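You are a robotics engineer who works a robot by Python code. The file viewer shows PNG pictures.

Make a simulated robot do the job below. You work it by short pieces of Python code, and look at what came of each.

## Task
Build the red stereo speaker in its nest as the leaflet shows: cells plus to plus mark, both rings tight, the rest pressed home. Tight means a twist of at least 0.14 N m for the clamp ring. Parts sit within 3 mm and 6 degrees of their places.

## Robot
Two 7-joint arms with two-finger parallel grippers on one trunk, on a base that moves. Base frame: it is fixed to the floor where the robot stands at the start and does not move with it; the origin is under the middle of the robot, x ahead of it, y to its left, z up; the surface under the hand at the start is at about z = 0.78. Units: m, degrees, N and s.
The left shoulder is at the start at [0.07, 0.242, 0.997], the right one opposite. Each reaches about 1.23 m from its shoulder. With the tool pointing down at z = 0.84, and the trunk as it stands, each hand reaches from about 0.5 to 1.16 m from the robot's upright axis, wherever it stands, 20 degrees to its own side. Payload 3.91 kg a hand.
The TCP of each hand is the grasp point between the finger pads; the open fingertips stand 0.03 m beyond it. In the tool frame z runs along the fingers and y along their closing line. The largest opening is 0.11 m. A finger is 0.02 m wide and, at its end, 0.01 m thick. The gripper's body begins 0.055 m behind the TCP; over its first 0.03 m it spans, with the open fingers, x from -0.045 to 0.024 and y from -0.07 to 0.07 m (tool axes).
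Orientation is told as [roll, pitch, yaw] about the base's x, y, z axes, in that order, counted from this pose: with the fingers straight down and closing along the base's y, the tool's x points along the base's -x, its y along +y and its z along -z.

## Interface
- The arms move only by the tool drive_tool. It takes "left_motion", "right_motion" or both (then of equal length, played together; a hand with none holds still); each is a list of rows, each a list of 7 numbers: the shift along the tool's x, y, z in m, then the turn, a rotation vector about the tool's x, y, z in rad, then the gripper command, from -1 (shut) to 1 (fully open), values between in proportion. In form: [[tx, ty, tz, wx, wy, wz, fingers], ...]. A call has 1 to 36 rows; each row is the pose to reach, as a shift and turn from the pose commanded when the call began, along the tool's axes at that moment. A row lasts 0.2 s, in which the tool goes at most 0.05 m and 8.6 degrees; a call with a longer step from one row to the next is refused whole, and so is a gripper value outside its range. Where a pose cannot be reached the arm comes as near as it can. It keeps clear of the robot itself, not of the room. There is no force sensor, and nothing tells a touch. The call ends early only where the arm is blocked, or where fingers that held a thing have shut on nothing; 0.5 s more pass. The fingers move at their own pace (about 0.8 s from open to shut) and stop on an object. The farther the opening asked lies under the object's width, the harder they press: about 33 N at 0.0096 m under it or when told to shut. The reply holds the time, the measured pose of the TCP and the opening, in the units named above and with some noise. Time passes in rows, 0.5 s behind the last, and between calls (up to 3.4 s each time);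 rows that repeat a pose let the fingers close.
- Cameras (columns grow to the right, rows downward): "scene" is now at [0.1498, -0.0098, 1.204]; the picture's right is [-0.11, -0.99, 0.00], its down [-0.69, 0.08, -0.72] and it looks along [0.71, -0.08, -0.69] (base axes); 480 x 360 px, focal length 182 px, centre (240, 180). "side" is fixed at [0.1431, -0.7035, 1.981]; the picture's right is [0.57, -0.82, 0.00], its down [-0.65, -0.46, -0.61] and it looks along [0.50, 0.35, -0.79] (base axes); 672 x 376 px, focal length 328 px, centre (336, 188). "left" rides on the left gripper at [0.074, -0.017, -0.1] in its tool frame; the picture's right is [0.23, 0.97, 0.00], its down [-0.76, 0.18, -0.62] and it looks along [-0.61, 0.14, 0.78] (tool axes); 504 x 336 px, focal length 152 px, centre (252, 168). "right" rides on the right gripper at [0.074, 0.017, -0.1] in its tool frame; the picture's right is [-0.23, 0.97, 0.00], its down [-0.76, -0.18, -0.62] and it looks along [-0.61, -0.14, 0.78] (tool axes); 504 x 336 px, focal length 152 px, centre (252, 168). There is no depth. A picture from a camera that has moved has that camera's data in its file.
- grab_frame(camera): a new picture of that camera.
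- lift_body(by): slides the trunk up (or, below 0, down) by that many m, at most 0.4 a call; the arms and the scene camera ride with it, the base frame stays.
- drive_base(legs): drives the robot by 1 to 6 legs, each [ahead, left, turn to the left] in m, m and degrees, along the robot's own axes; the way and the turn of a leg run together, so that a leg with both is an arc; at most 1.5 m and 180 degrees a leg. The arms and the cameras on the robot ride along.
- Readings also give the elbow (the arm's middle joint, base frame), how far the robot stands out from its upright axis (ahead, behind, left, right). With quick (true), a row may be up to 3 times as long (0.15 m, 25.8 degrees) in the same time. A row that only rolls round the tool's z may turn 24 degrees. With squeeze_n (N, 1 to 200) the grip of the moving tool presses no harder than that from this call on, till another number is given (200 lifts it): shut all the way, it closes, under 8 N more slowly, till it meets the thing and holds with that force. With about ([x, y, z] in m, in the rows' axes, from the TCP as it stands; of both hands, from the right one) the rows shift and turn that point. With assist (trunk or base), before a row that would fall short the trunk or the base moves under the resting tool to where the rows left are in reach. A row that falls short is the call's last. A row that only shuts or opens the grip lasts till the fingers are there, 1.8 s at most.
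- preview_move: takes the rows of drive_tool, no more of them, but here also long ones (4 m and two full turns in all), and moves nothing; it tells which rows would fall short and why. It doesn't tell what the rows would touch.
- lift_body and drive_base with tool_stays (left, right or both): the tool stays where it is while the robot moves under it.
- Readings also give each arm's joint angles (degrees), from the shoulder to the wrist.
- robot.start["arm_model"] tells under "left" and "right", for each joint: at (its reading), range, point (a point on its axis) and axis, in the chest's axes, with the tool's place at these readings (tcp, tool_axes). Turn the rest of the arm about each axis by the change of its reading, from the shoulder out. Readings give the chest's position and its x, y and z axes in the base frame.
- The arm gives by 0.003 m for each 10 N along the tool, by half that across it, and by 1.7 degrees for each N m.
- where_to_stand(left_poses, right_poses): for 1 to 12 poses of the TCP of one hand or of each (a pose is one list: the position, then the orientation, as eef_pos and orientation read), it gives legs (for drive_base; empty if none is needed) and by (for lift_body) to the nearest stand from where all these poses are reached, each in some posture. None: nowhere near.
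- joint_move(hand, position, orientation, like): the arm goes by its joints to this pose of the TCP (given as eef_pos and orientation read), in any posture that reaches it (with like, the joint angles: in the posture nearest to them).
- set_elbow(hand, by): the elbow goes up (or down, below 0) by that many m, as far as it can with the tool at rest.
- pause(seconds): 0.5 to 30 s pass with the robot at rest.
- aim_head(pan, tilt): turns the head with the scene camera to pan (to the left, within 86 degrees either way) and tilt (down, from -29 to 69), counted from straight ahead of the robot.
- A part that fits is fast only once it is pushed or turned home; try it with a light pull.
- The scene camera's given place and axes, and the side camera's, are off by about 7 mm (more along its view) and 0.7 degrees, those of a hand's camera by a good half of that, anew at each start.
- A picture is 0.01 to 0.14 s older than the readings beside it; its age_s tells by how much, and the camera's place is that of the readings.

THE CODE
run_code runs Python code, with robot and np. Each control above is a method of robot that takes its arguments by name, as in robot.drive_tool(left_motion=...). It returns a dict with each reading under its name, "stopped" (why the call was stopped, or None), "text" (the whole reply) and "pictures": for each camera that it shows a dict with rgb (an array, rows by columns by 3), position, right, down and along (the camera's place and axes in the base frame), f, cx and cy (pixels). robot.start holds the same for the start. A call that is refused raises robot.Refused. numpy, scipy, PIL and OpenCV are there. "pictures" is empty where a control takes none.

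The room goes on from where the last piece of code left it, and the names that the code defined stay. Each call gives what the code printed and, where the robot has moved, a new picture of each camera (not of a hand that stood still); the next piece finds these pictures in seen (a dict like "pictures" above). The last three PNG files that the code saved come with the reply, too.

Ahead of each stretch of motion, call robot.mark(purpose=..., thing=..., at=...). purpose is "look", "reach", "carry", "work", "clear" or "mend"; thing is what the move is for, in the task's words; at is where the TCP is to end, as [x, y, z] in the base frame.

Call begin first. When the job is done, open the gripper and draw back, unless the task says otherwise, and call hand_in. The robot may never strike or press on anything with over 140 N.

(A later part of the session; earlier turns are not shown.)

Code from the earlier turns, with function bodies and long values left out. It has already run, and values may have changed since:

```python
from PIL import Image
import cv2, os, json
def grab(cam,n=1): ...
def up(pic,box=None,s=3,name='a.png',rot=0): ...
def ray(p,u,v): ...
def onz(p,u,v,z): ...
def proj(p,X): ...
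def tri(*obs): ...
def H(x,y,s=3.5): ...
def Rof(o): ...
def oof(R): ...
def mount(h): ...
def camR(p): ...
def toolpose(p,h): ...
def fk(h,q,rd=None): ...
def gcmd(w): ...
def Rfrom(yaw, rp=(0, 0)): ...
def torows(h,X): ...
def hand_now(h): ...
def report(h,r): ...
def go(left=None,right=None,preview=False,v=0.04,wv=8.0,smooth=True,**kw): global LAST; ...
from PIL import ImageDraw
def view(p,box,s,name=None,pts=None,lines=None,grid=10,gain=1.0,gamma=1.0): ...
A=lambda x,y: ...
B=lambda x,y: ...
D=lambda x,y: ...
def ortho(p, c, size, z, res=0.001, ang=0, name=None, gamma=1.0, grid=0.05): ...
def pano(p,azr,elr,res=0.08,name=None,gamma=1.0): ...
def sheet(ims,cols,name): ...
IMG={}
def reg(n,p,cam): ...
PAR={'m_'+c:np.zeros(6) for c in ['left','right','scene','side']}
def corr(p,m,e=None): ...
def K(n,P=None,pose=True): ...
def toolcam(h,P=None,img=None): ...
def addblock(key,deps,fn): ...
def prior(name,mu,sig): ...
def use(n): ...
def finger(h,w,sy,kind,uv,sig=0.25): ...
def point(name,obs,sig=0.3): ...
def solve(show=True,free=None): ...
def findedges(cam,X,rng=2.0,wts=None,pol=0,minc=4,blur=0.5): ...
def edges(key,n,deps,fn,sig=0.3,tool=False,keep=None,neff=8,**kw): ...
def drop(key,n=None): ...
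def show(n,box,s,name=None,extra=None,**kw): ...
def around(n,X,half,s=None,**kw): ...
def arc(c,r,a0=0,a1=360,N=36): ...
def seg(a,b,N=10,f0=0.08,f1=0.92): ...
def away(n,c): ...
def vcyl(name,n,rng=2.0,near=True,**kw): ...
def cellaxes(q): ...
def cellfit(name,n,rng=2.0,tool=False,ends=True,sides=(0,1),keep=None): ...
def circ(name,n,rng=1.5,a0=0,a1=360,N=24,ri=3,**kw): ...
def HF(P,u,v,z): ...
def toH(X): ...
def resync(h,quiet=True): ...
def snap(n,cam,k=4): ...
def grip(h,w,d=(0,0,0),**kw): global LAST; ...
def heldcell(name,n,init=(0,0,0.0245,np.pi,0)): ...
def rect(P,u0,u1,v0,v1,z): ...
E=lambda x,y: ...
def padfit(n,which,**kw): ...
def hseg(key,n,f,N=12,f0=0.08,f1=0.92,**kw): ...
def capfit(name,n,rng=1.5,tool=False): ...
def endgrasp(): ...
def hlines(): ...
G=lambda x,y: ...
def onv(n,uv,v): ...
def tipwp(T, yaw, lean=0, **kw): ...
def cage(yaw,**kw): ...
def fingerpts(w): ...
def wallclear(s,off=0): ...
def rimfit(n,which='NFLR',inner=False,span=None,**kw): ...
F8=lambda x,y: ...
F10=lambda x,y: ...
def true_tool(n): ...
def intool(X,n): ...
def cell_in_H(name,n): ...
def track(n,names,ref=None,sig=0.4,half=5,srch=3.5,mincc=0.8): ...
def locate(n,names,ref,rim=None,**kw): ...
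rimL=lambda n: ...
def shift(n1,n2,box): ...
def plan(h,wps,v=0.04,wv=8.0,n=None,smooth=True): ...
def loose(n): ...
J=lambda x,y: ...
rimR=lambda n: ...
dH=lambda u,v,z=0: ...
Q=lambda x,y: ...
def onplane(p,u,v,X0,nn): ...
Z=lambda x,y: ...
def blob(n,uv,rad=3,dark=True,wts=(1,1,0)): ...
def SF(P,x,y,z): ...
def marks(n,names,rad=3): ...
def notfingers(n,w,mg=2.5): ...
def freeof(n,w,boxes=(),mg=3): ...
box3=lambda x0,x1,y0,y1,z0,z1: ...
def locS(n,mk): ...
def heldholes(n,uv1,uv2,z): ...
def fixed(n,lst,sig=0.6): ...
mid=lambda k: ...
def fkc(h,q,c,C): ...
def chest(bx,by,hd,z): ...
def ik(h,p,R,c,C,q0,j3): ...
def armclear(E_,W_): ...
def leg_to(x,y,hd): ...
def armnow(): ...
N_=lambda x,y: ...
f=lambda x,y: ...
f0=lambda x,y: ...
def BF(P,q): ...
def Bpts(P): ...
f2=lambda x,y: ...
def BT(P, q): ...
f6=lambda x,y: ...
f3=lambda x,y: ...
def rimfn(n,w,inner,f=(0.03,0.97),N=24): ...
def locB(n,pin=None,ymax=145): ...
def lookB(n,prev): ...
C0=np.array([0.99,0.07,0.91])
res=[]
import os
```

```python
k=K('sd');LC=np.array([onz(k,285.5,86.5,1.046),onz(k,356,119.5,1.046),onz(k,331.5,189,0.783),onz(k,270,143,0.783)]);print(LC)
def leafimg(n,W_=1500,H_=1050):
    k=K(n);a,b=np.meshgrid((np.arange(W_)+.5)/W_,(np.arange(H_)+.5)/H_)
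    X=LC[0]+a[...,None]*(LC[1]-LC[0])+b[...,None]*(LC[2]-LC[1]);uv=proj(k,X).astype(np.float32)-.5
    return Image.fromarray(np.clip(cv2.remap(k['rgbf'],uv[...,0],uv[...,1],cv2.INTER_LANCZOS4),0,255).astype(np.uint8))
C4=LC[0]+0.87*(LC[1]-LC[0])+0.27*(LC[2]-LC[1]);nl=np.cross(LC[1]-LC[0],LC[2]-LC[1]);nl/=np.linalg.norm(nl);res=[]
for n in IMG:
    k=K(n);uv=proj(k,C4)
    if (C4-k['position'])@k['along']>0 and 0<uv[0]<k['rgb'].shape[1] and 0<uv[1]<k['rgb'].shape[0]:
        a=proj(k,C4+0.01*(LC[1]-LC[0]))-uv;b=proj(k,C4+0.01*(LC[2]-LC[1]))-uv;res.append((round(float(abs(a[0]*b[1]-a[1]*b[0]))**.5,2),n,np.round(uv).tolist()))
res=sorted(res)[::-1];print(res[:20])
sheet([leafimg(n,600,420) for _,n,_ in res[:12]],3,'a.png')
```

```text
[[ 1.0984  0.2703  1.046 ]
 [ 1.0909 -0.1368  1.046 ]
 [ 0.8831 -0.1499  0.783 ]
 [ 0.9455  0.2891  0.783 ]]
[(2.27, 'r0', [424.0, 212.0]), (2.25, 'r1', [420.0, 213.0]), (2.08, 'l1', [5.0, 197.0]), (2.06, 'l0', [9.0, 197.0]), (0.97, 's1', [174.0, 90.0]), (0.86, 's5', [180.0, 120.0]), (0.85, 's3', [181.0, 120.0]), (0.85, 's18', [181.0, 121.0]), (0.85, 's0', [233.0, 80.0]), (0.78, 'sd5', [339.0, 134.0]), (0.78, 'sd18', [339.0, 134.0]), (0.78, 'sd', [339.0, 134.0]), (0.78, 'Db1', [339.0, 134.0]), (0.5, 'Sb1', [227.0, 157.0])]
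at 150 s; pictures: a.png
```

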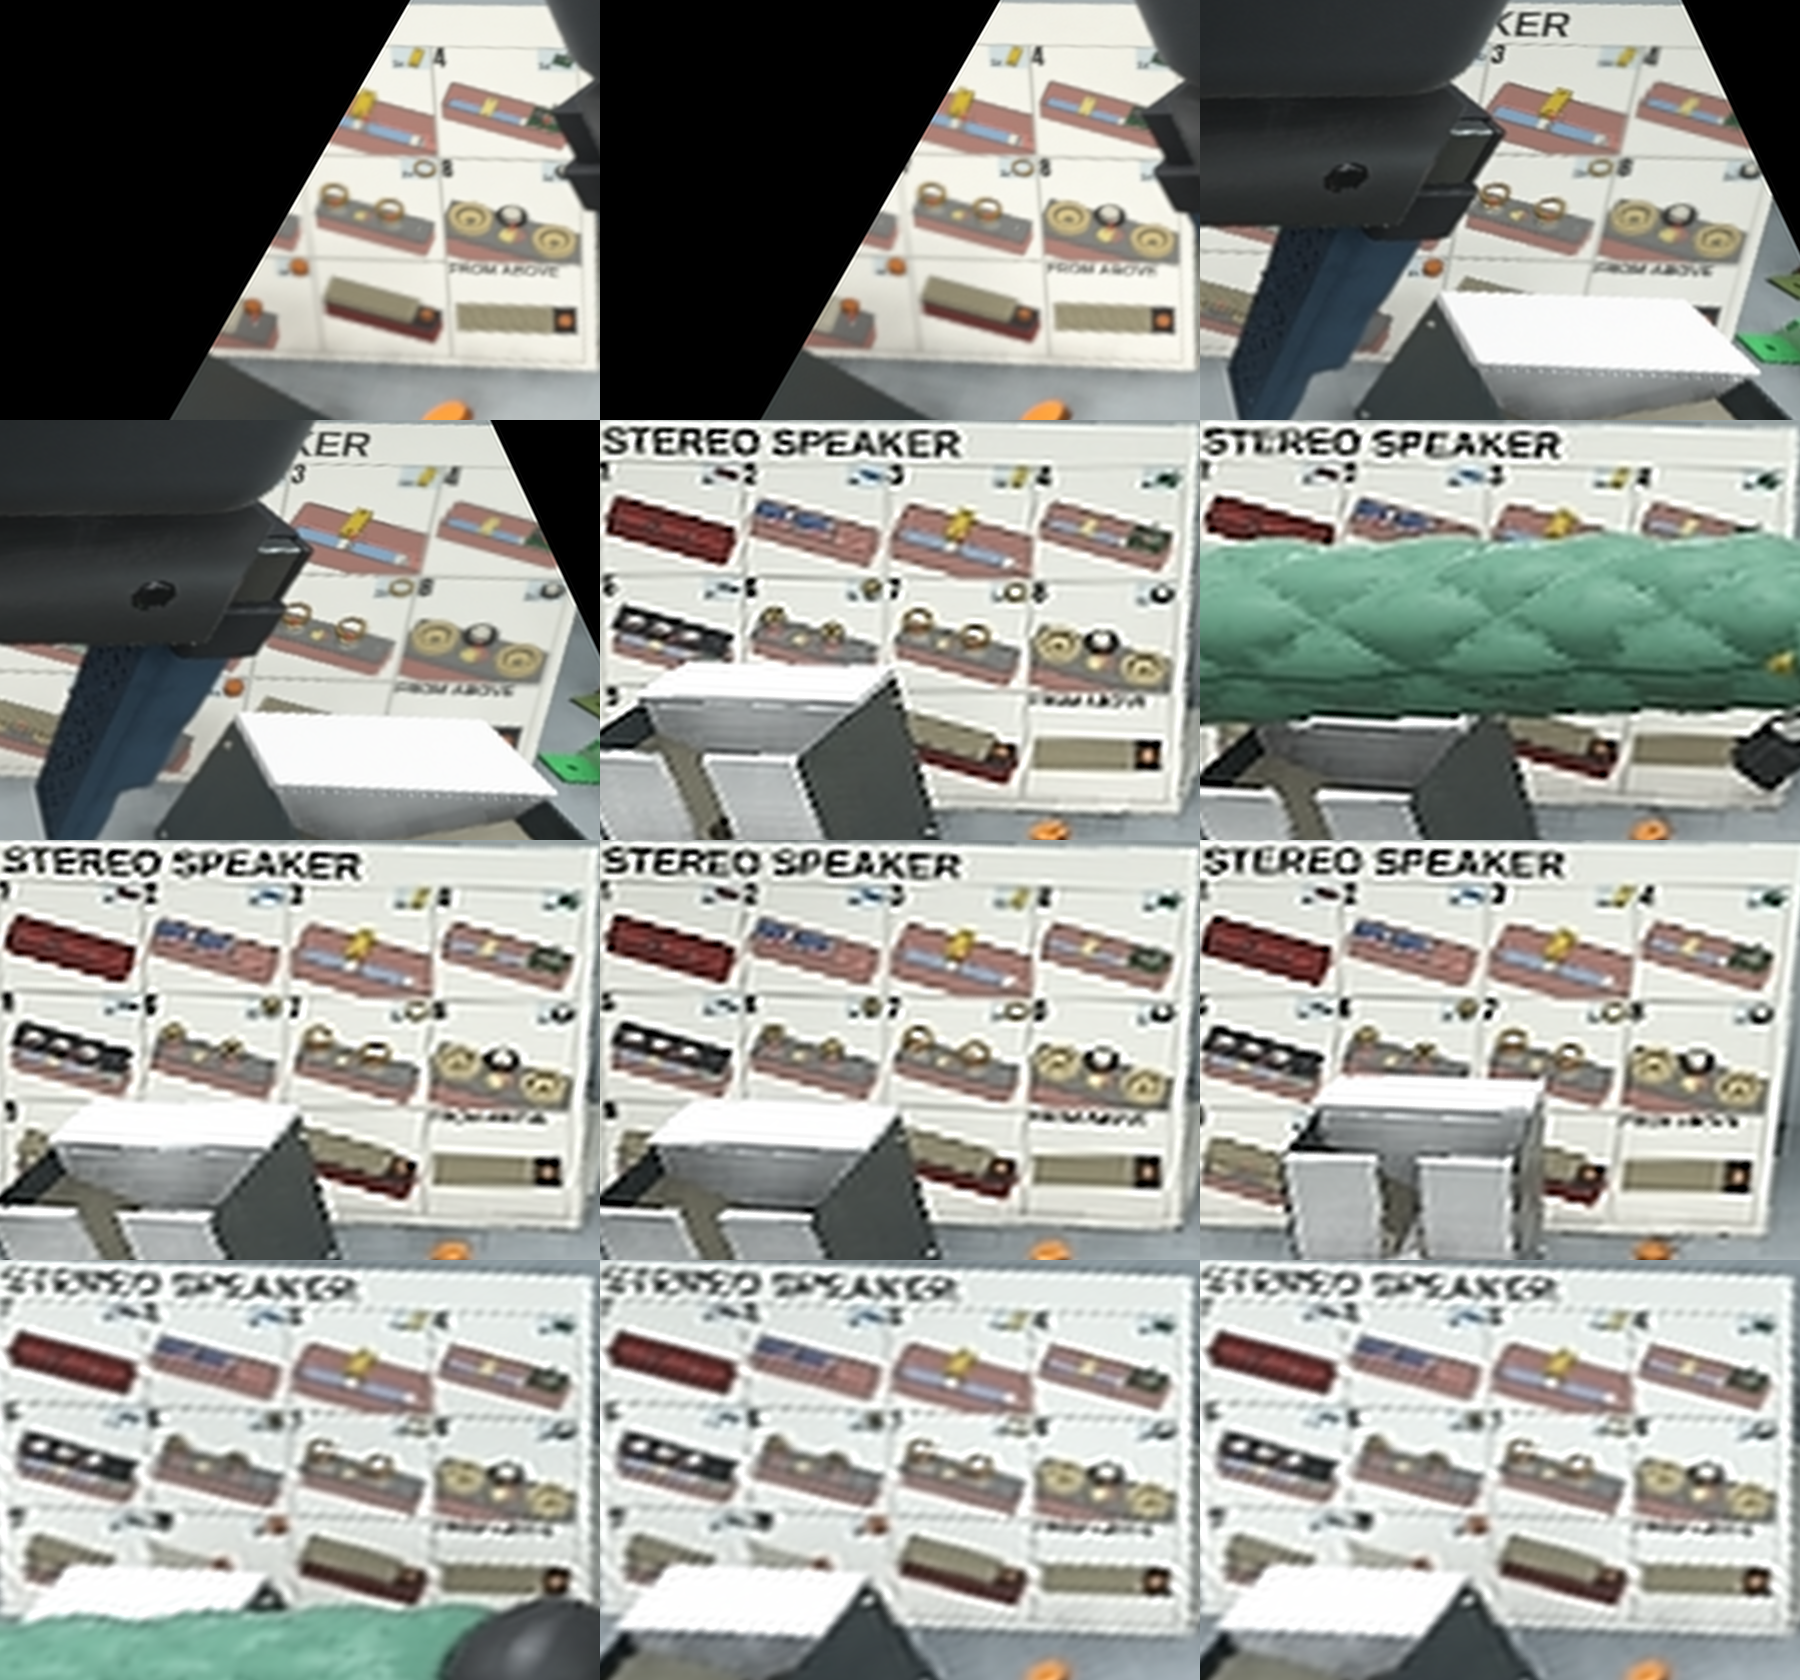

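```python
def orthoH(n,u,v,z,su,sv,res=0.0001,gamma=0.6,step=5):
    c=HF(PAR,u,v,z);im=ortho(K(n),c,(sv,su),c[2],res,np.degrees(PAR['H'][3]),gamma=gamma);d=ImageDraw.Draw(im)
    for a in range(-200,200,step):
        x=im.width/2+(a/1000-u)/res;y=im.height/2-(a/1000-v)/res
        d.line([(x,0),(x,8)],fill=(255,255,0));d.text((x+2,8),str(a),fill=(255,255,0));d.line([(0,y),(8,y)],fill=(255,255,0));d.text((10,y-5),str(a),fill=(255,255,0))
    d.text((im.width-40,im.height-14),n,fill=(0,255,255));return im
sheet([orthoH(n,0.068,0,0.0035,0.08,0.056) for n in ('L19','L20','L6','R1','L10','R6')],2,'a.png')
```

```text
at 150 s; pictures: a.png
```

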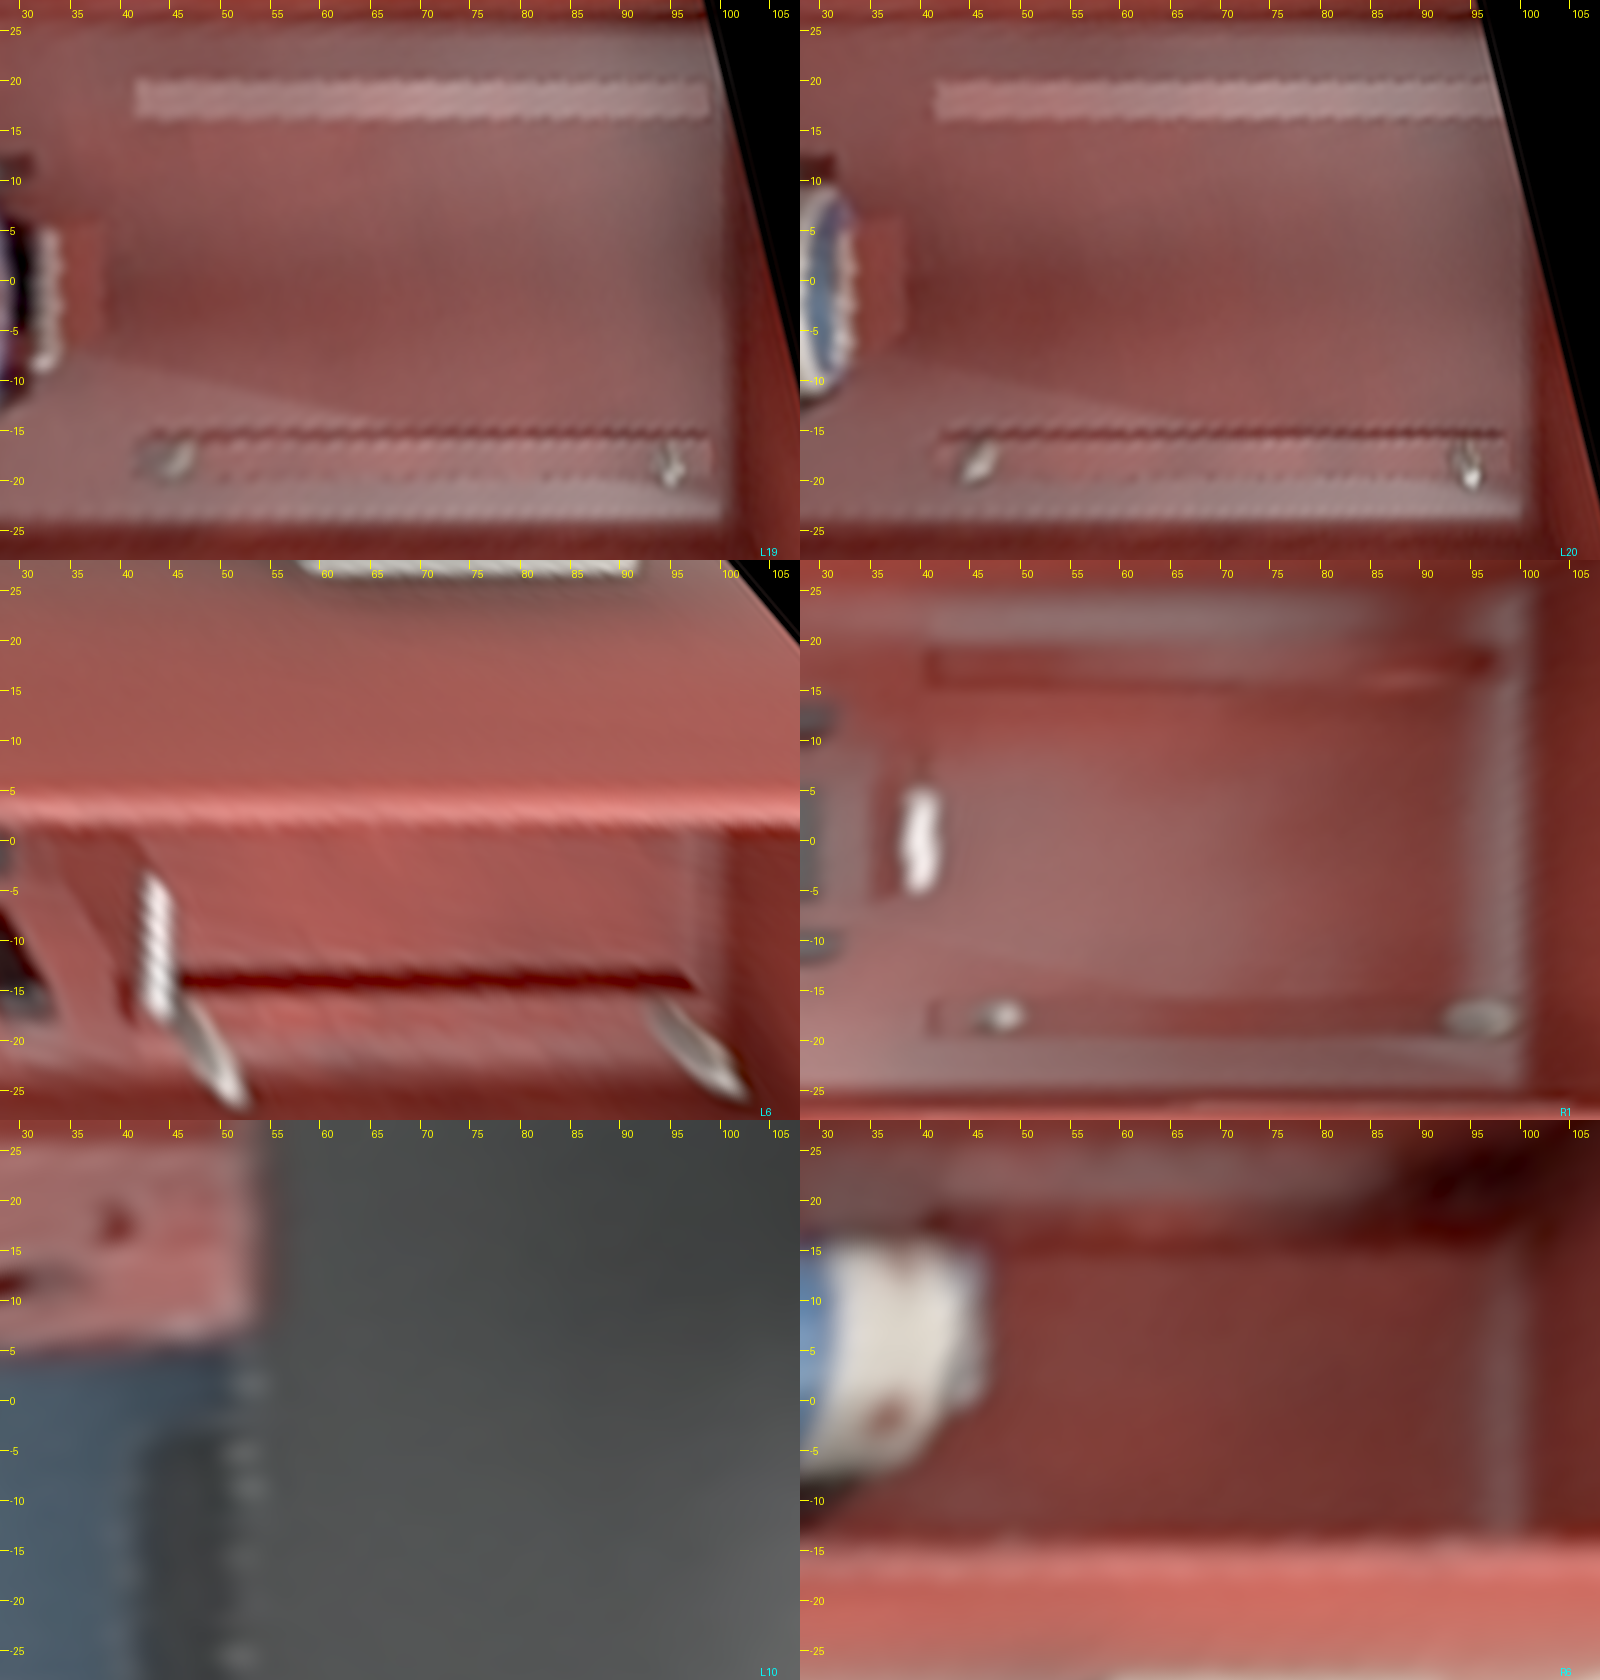

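```python
robot.mark(purpose='mend',thing='board',at=[0.691,-0.331,0.833])
go(left=[dict(d=dH(0.0003,0.0003,0.012),v=0.005),dict(d=dH(0.0003,0,0),t=1),dict(z=0.8355,v=0.003)],smooth=1)
lookB('Lb12','Lb11')
for a in ('Lb12',): print(a,'rimR',shift('Lb10',a,(236,94,300,118)),'nest',shift('Lb10',a,(250,15,300,62)),'nest corner',shift('Lb10',a,(300,68,328,100)),'rail',shift('Lb10',a,(70,55,180,175)))
```

```text
left tcp [ 0.6907 -0.3312  0.8365] err mm [-0.3  0.1  1. ] read err [0.5 0.  0.6] rot err [ 0.    0.18 -0.03] yaw 86.1 w 0.0153 
   q [71.0, 1.8, -115.4, 82.5, -108.9, 62.6, -2.5] elbow [0.6541, 0.114, 1.2699] t 152.4
e [1.1 0.  0.4] [ 0.01 -0.02  0.17] +- [0.3  0.24 0.24] tcp H [56.8 -1.2 41.3]
h0 [ 94.82 -18.59   8.6 ]
h1 [ 46.9  -18.91   8.62]
c0 [99.86 22.31  8.41]
c3 [41.32 21.92  8.43]
{'H_oN': np.float64(0.02), 'H_oF': np.float64(-0.45), 'H_iR': np.float64(-0.01), 'H_iF': np.float64(0.77)}
z true-cmd 1.34 slip (0.04, 0.1, 0.99)
Lb12 rimR (-0.16, -0.76, 0.97) nest (-1.55, -0.32, 0.94) nest corner (-2.29, -0.92, 0.98) rail (1.81, -2.0, 0.95)
at 152 s; pictures: scene, side, a.png
```

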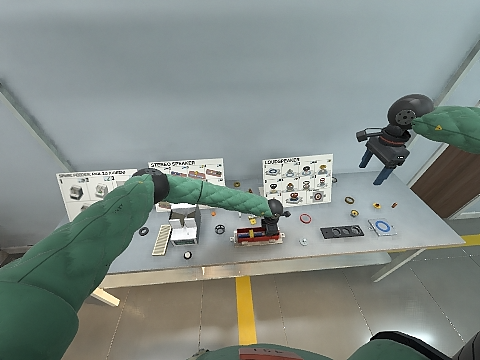

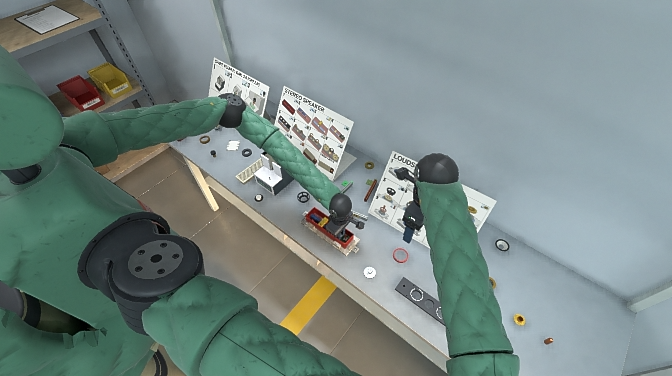

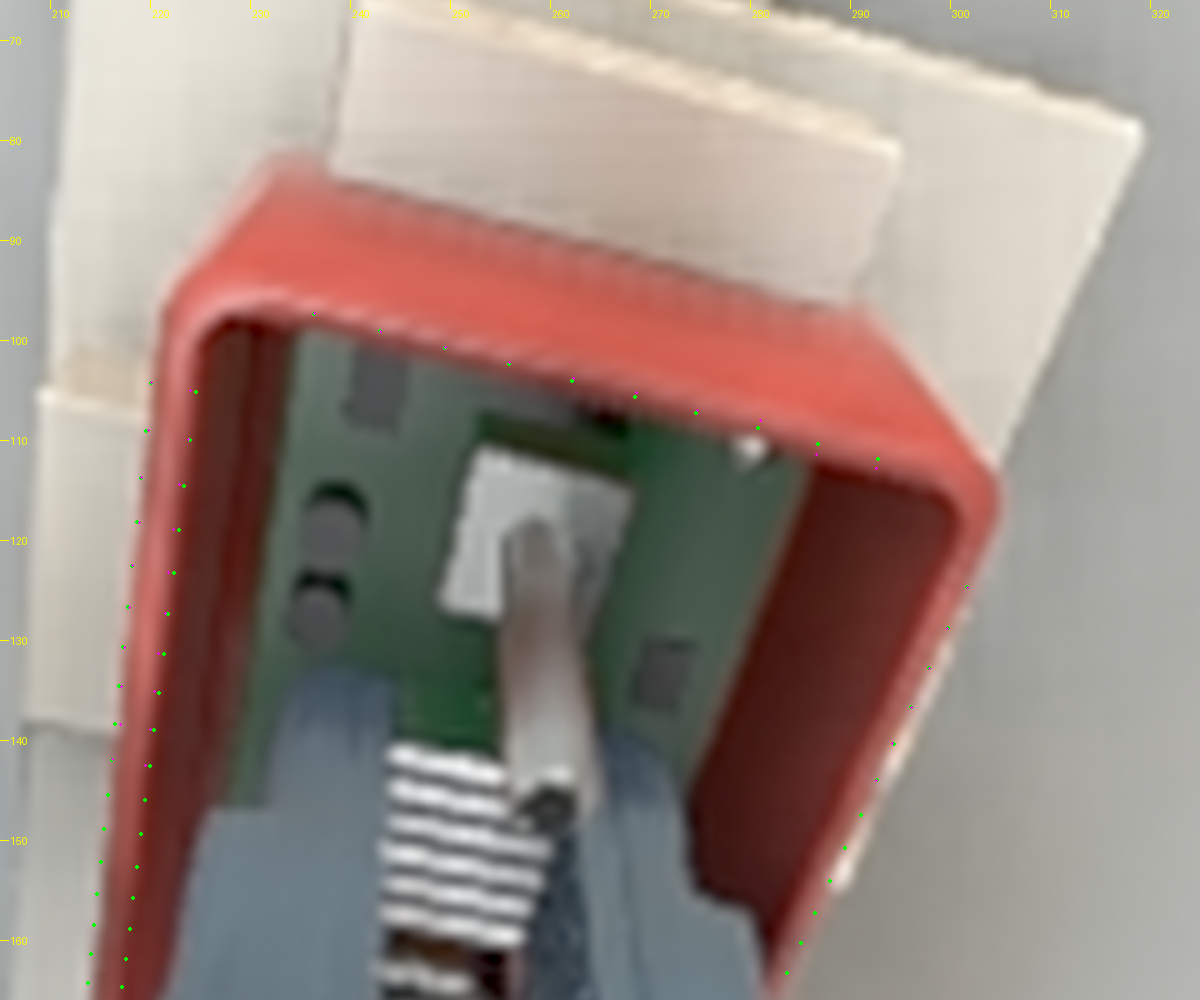

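```python
go(left=[dict(d=dH(-0.0001,0.0008,-0.001),t=1),dict(z=0.8315,v=0.0015)],smooth=1)
lookB('Lb13','Lb12')
def cmpB(a,b): print(b,'rimR',shift(a,b,(236,94,300,118)),'corner',shift(a,b,(288,100,312,128)),'nest',shift(a,b,(250,15,300,62)),'nest corner',shift(a,b,(300,68,328,100)),'rail',shift(a,b,(70,55,180,175)))
cmpB('Lb10','Lb13')
```

```text
left tcp [ 0.693  -0.3314  0.834 ] err mm [ 1.2 -0.2  2.5] read err [ 2.2 -1.1  1.6] rot err [-0.02  0.14 -0.04] yaw 86.1 w 0.0153 
   q [70.7, 1.6, -115.4, 81.9, -108.8, 62.5, -2.9] elbow [0.6494, 0.1127, 1.2651] t 153.3
e [-0.1  0.2 -0.3] [ 0.   -0.01  0.15] +- [0.3  0.24 0.25] tcp H [56.7 -0.1 38.2]
h0 [ 94.75 -17.53   5.46]
h1 [ 46.83 -17.83   5.47]
c0 [99.81 23.37  5.3 ]
c3 [41.27 23.01  5.31]
{'H_oN': np.float64(0.04), 'H_oF': np.float64(-0.36), 'H_iR': np.float64(-0.01), 'H_iF': np.float64(0.62)}
z true-cmd 2.2 slip (0.04, 0.15, 0.97)
Lb13 rimR (0.03, -0.02, 1.0) corner (0.35, 0.18, 1.0) nest (0.65, 0.5, 0.98) nest corner (0.38, 0.25, 0.99) rail (1.06, -0.04, 0.98)
at 153 s; pictures: scene, left, side, a.png
```

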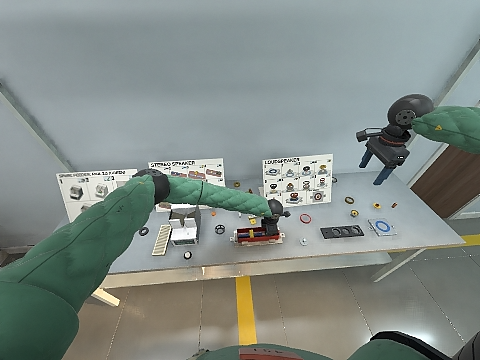

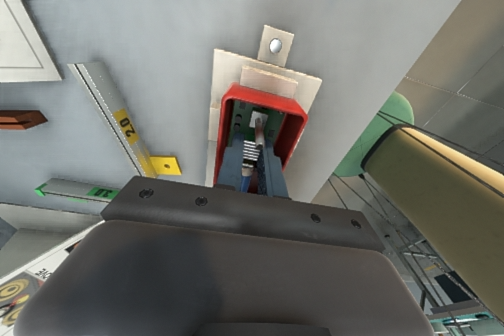

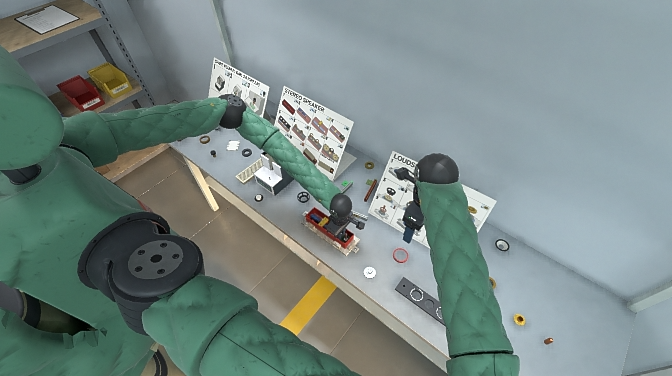

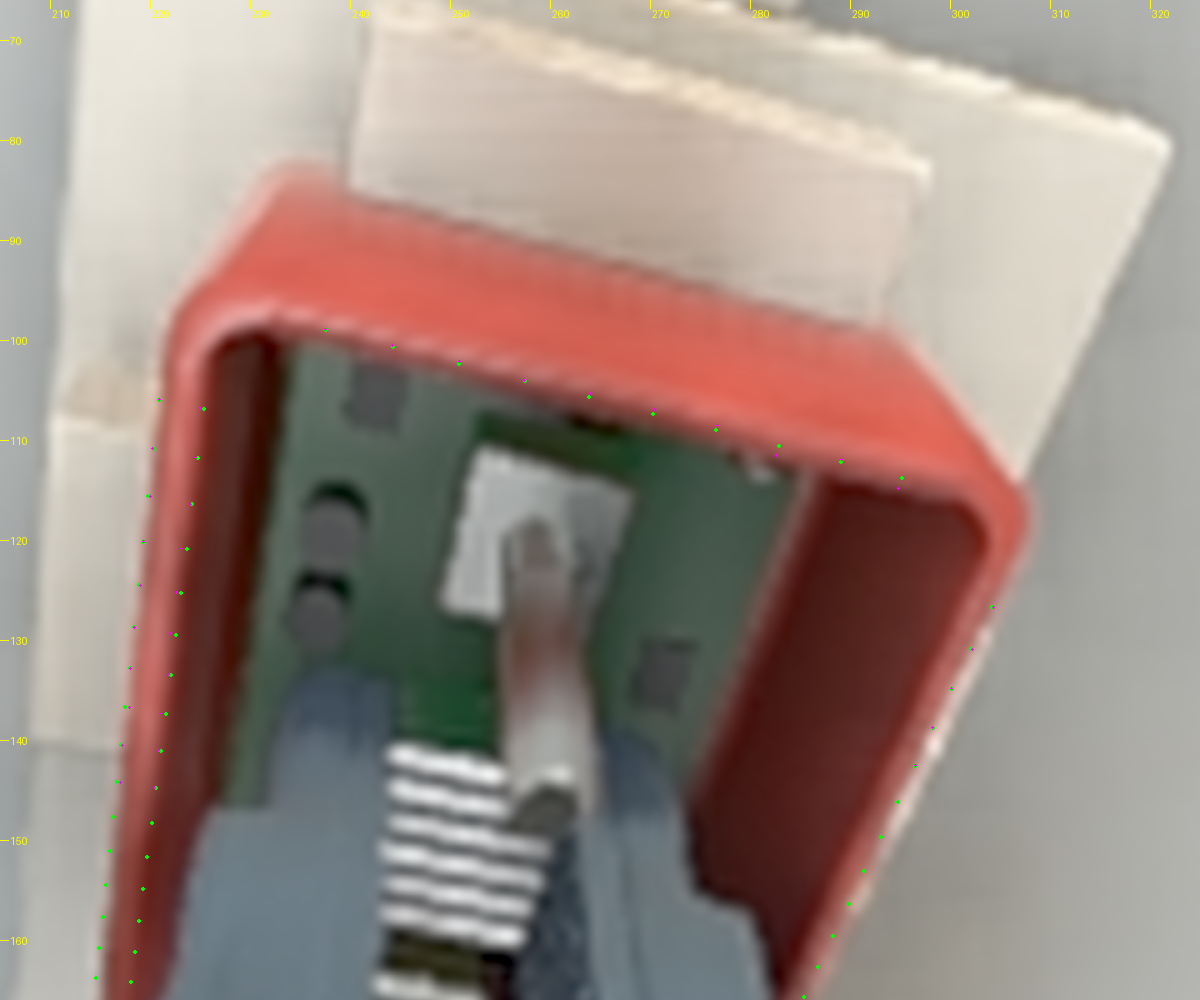

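```python
robot.mark(purpose='work',thing='board',at=[0.692,-0.331,0.833])
go(left=[dict(z=0.8175,v=0.0025),dict(t=1)],smooth=1)
lookB('Lb14','Lb13');cmpB('Lb13','Lb14');print('board in hand',shift('Lb13','Lb14',(236,112,274,132)),shift('Lb13','Lb14',(244,138,262,162)))
```

```text
left tcp [ 0.6926 -0.3308  0.8319] err mm [ 0.7  0.4 14.4] read err [ 1.9 -2.2 14.8] rot err [-0.04  0.25 -0.16] yaw 86.1 w 0.0152 
   q [70.4, 1.3, -115.3, 80.9, -108.4, 62.6, -3.7] elbow [0.6513, 0.1117, 1.265] t 155.0
e [ 0.5 -0.4  0.7] [ 0.   -0.01  0.19] +- [0.3  0.24 0.24] tcp H [56.8 -0.  37.1]
h0 [ 94.79 -17.54   4.44]
h1 [ 46.86 -17.77   4.41]
c0 [99.9  23.36  4.2 ]
c3 [41.36 23.07  4.17]
{'H_oN': np.float64(0.02), 'H_oF': np.float64(-0.43), 'H_iR': np.float64(-0.01), 'H_iF': np.float64(0.73)}
z true-cmd 15.12 slip (0.05, 0.74, 0.97)
Lb14 rimR (0.02, 0.58, 0.99) corner (0.28, 0.62, 1.0) nest (0.06, 0.34, 0.98) nest corner (0.24, 0.56, 0.99) rail (-0.77, 0.77, 0.97)
board in hand (-0.0, 0.56, 0.98) (0.17, 0.57, 0.95)
at 155 s; pictures: scene, side, a.png
```

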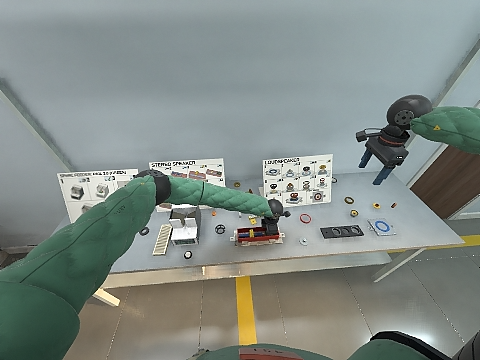

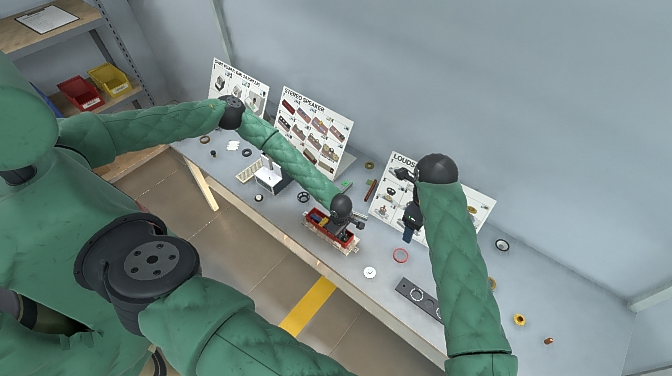

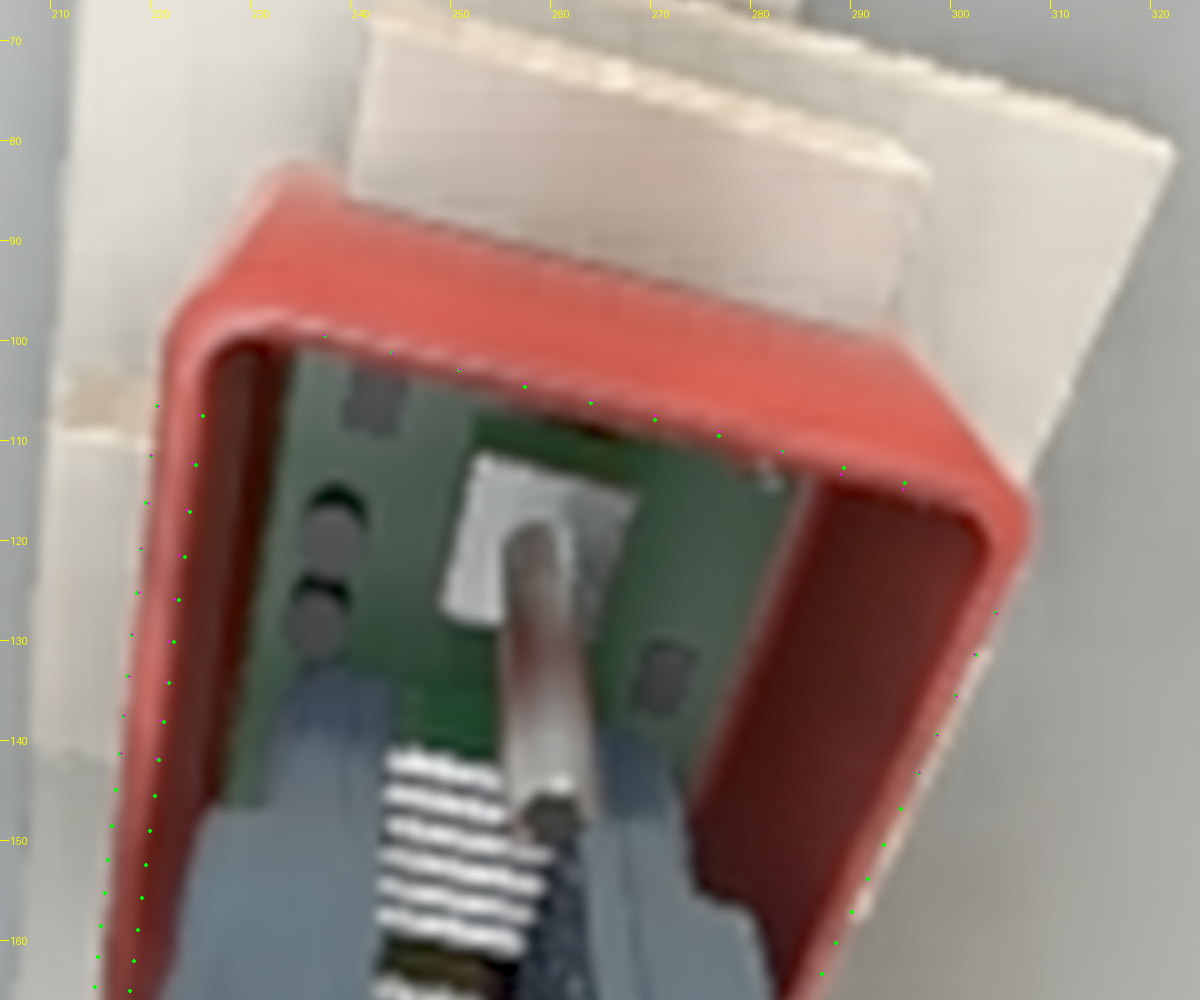

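```python
go(left=[dict(z=0.830,v=0.005),dict(z=0.8324,v=0.001)],smooth=1)
lookB('Lb15','Lb14');cmpB('Lb14','Lb15');print('board in hand',shift('Lb14','Lb15',(236,112,274,132)),shift('Lb14','Lb15',(244,138,262,162)))
```

```text
left tcp [ 0.6932 -0.3303  0.8328] err mm [1.4 0.9 0.4] read err [ 2.1 -2.   0.3] rot err [-0.01  0.13 -0.02] yaw 86.1 w 0.0153 
   q [70.6, 1.6, -115.3, 81.9, -108.9, 62.5, -2.9] elbow [0.6543, 0.1125, 1.2649] t 156.4
e [-0.5 -0.7 -0. ] [ 0.   -0.01 -0.01] +- [0.3  0.23 0.24] tcp H [56.5 -0.1 37.3]
h0 [ 94.52 -17.6    4.56]
h1 [ 46.6  -17.78   4.56]
c0 [99.68 23.29  4.4 ]
c3 [41.14 23.07  4.41]
{'H_oN': np.float64(0.04), 'H_oF': np.float64(-0.43), 'H_iR': np.float64(-0.01), 'H_iF': np.float64(0.79)}
z true-cmd 0.4 slip (0.04, 0.88, 0.97)
Lb15 rimR (0.1, -0.18, 0.99) corner (0.06, -0.38, 1.0) nest (0.49, 0.01, 0.98) nest corner (0.25, -0.12, 0.99) rail (0.86, -0.29, 0.98)
board in hand (-0.01, 0.15, 0.99) (-0.12, 0.18, 0.97)
at 156 s; pictures: scene, side, a.png
```

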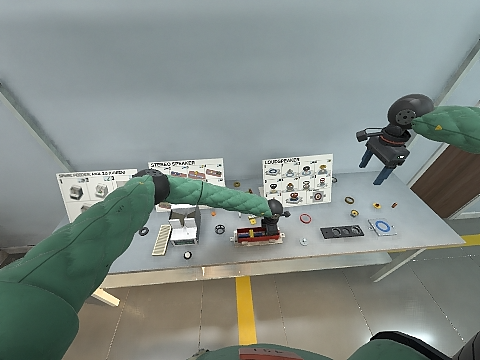

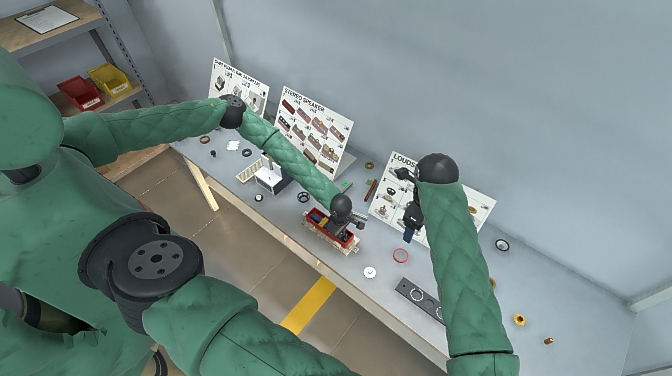

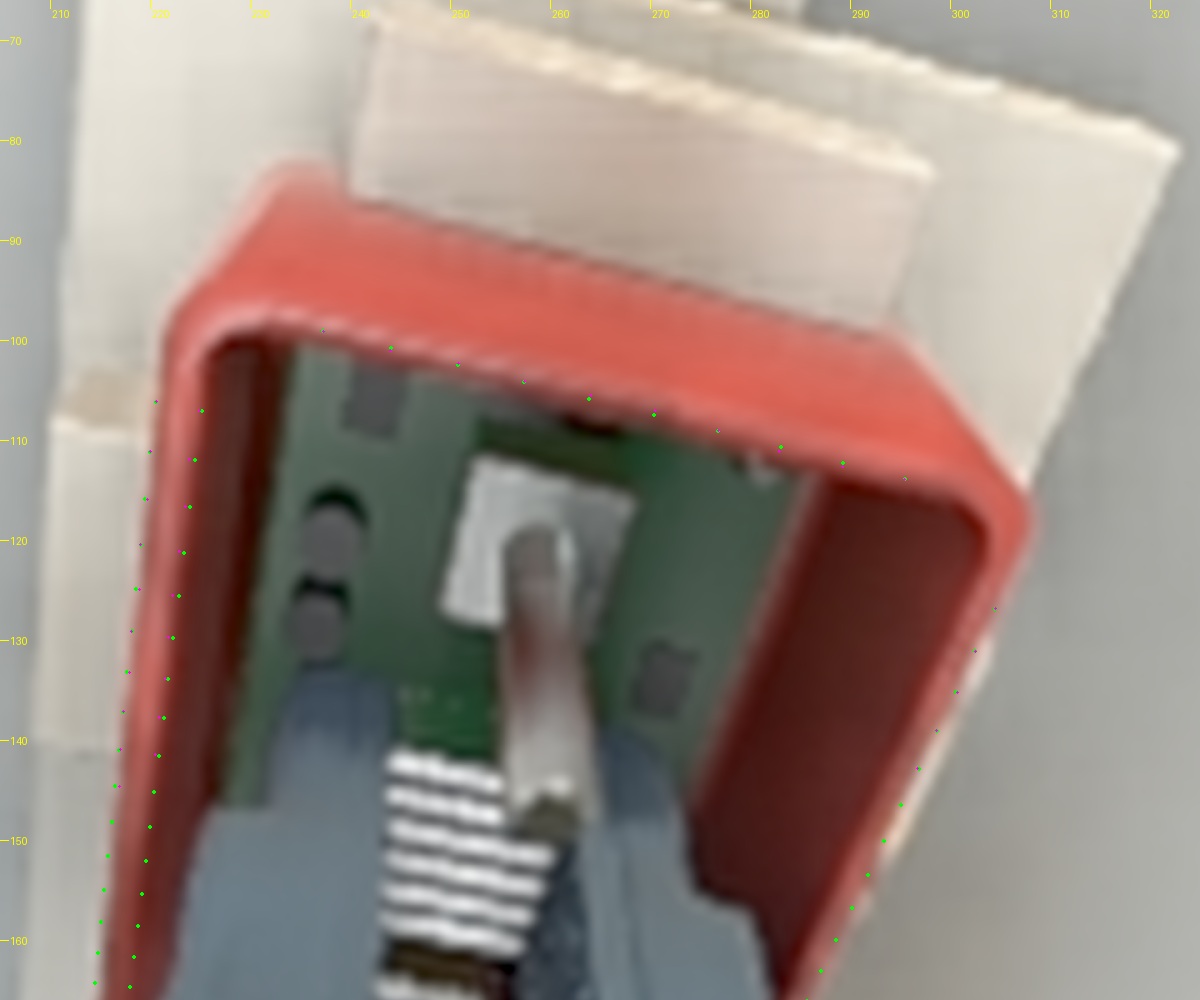

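```python
go(left=[dict(z=0.8334,v=0.0007)],smooth=1)
lookB('Lb16','Lb15');cmpB('Lb15','Lb16');print('board in hand',shift('Lb15','Lb16',(236,112,274,132)),shift('Lb15','Lb16',(244,138,262,162)))
```

```text
left tcp [ 0.6911 -0.3312  0.8336] err mm [-0.7  0.   0.2] read err [-0.4  0.3  0.2] rot err [-0.05  0.15  0.04] yaw 86.1 w 0.0153 
   q [70.7, 1.7, -115.3, 82.1, -109.0, 62.6, -2.8] elbow [0.6491, 0.1144, 1.2667] t 157.3
e [1.1 0.2 0.1] [ 0.01 -0.01 -0.06] +- [0.3  0.23 0.25] tcp H [56.5 -0.6 38.2]
h0 [ 94.53 -18.1    5.52]
h1 [ 46.6  -18.29   5.49]
c0 [99.68 22.79  5.35]
c3 [41.14 22.56  5.31]
{'H_oN': np.float64(0.03), 'H_oF': np.float64(-0.43), 'H_iR': np.float64(0.0), 'H_iF': np.float64(0.75)}
z true-cmd 0.33 slip (0.04, 0.88, 0.97)
Lb16 rimR (-0.09, -0.12, 0.99) corner (-1.06, -0.34, 1.0) nest (-1.11, -0.81, 0.98) nest corner (-0.94, -0.81, 0.98) rail (-0.43, -0.71, 0.98)
board in hand (-0.01, 0.01, 1.0) (0.03, 0.0, 1.0)
at 157 s; pictures: scene, side, a.png
```

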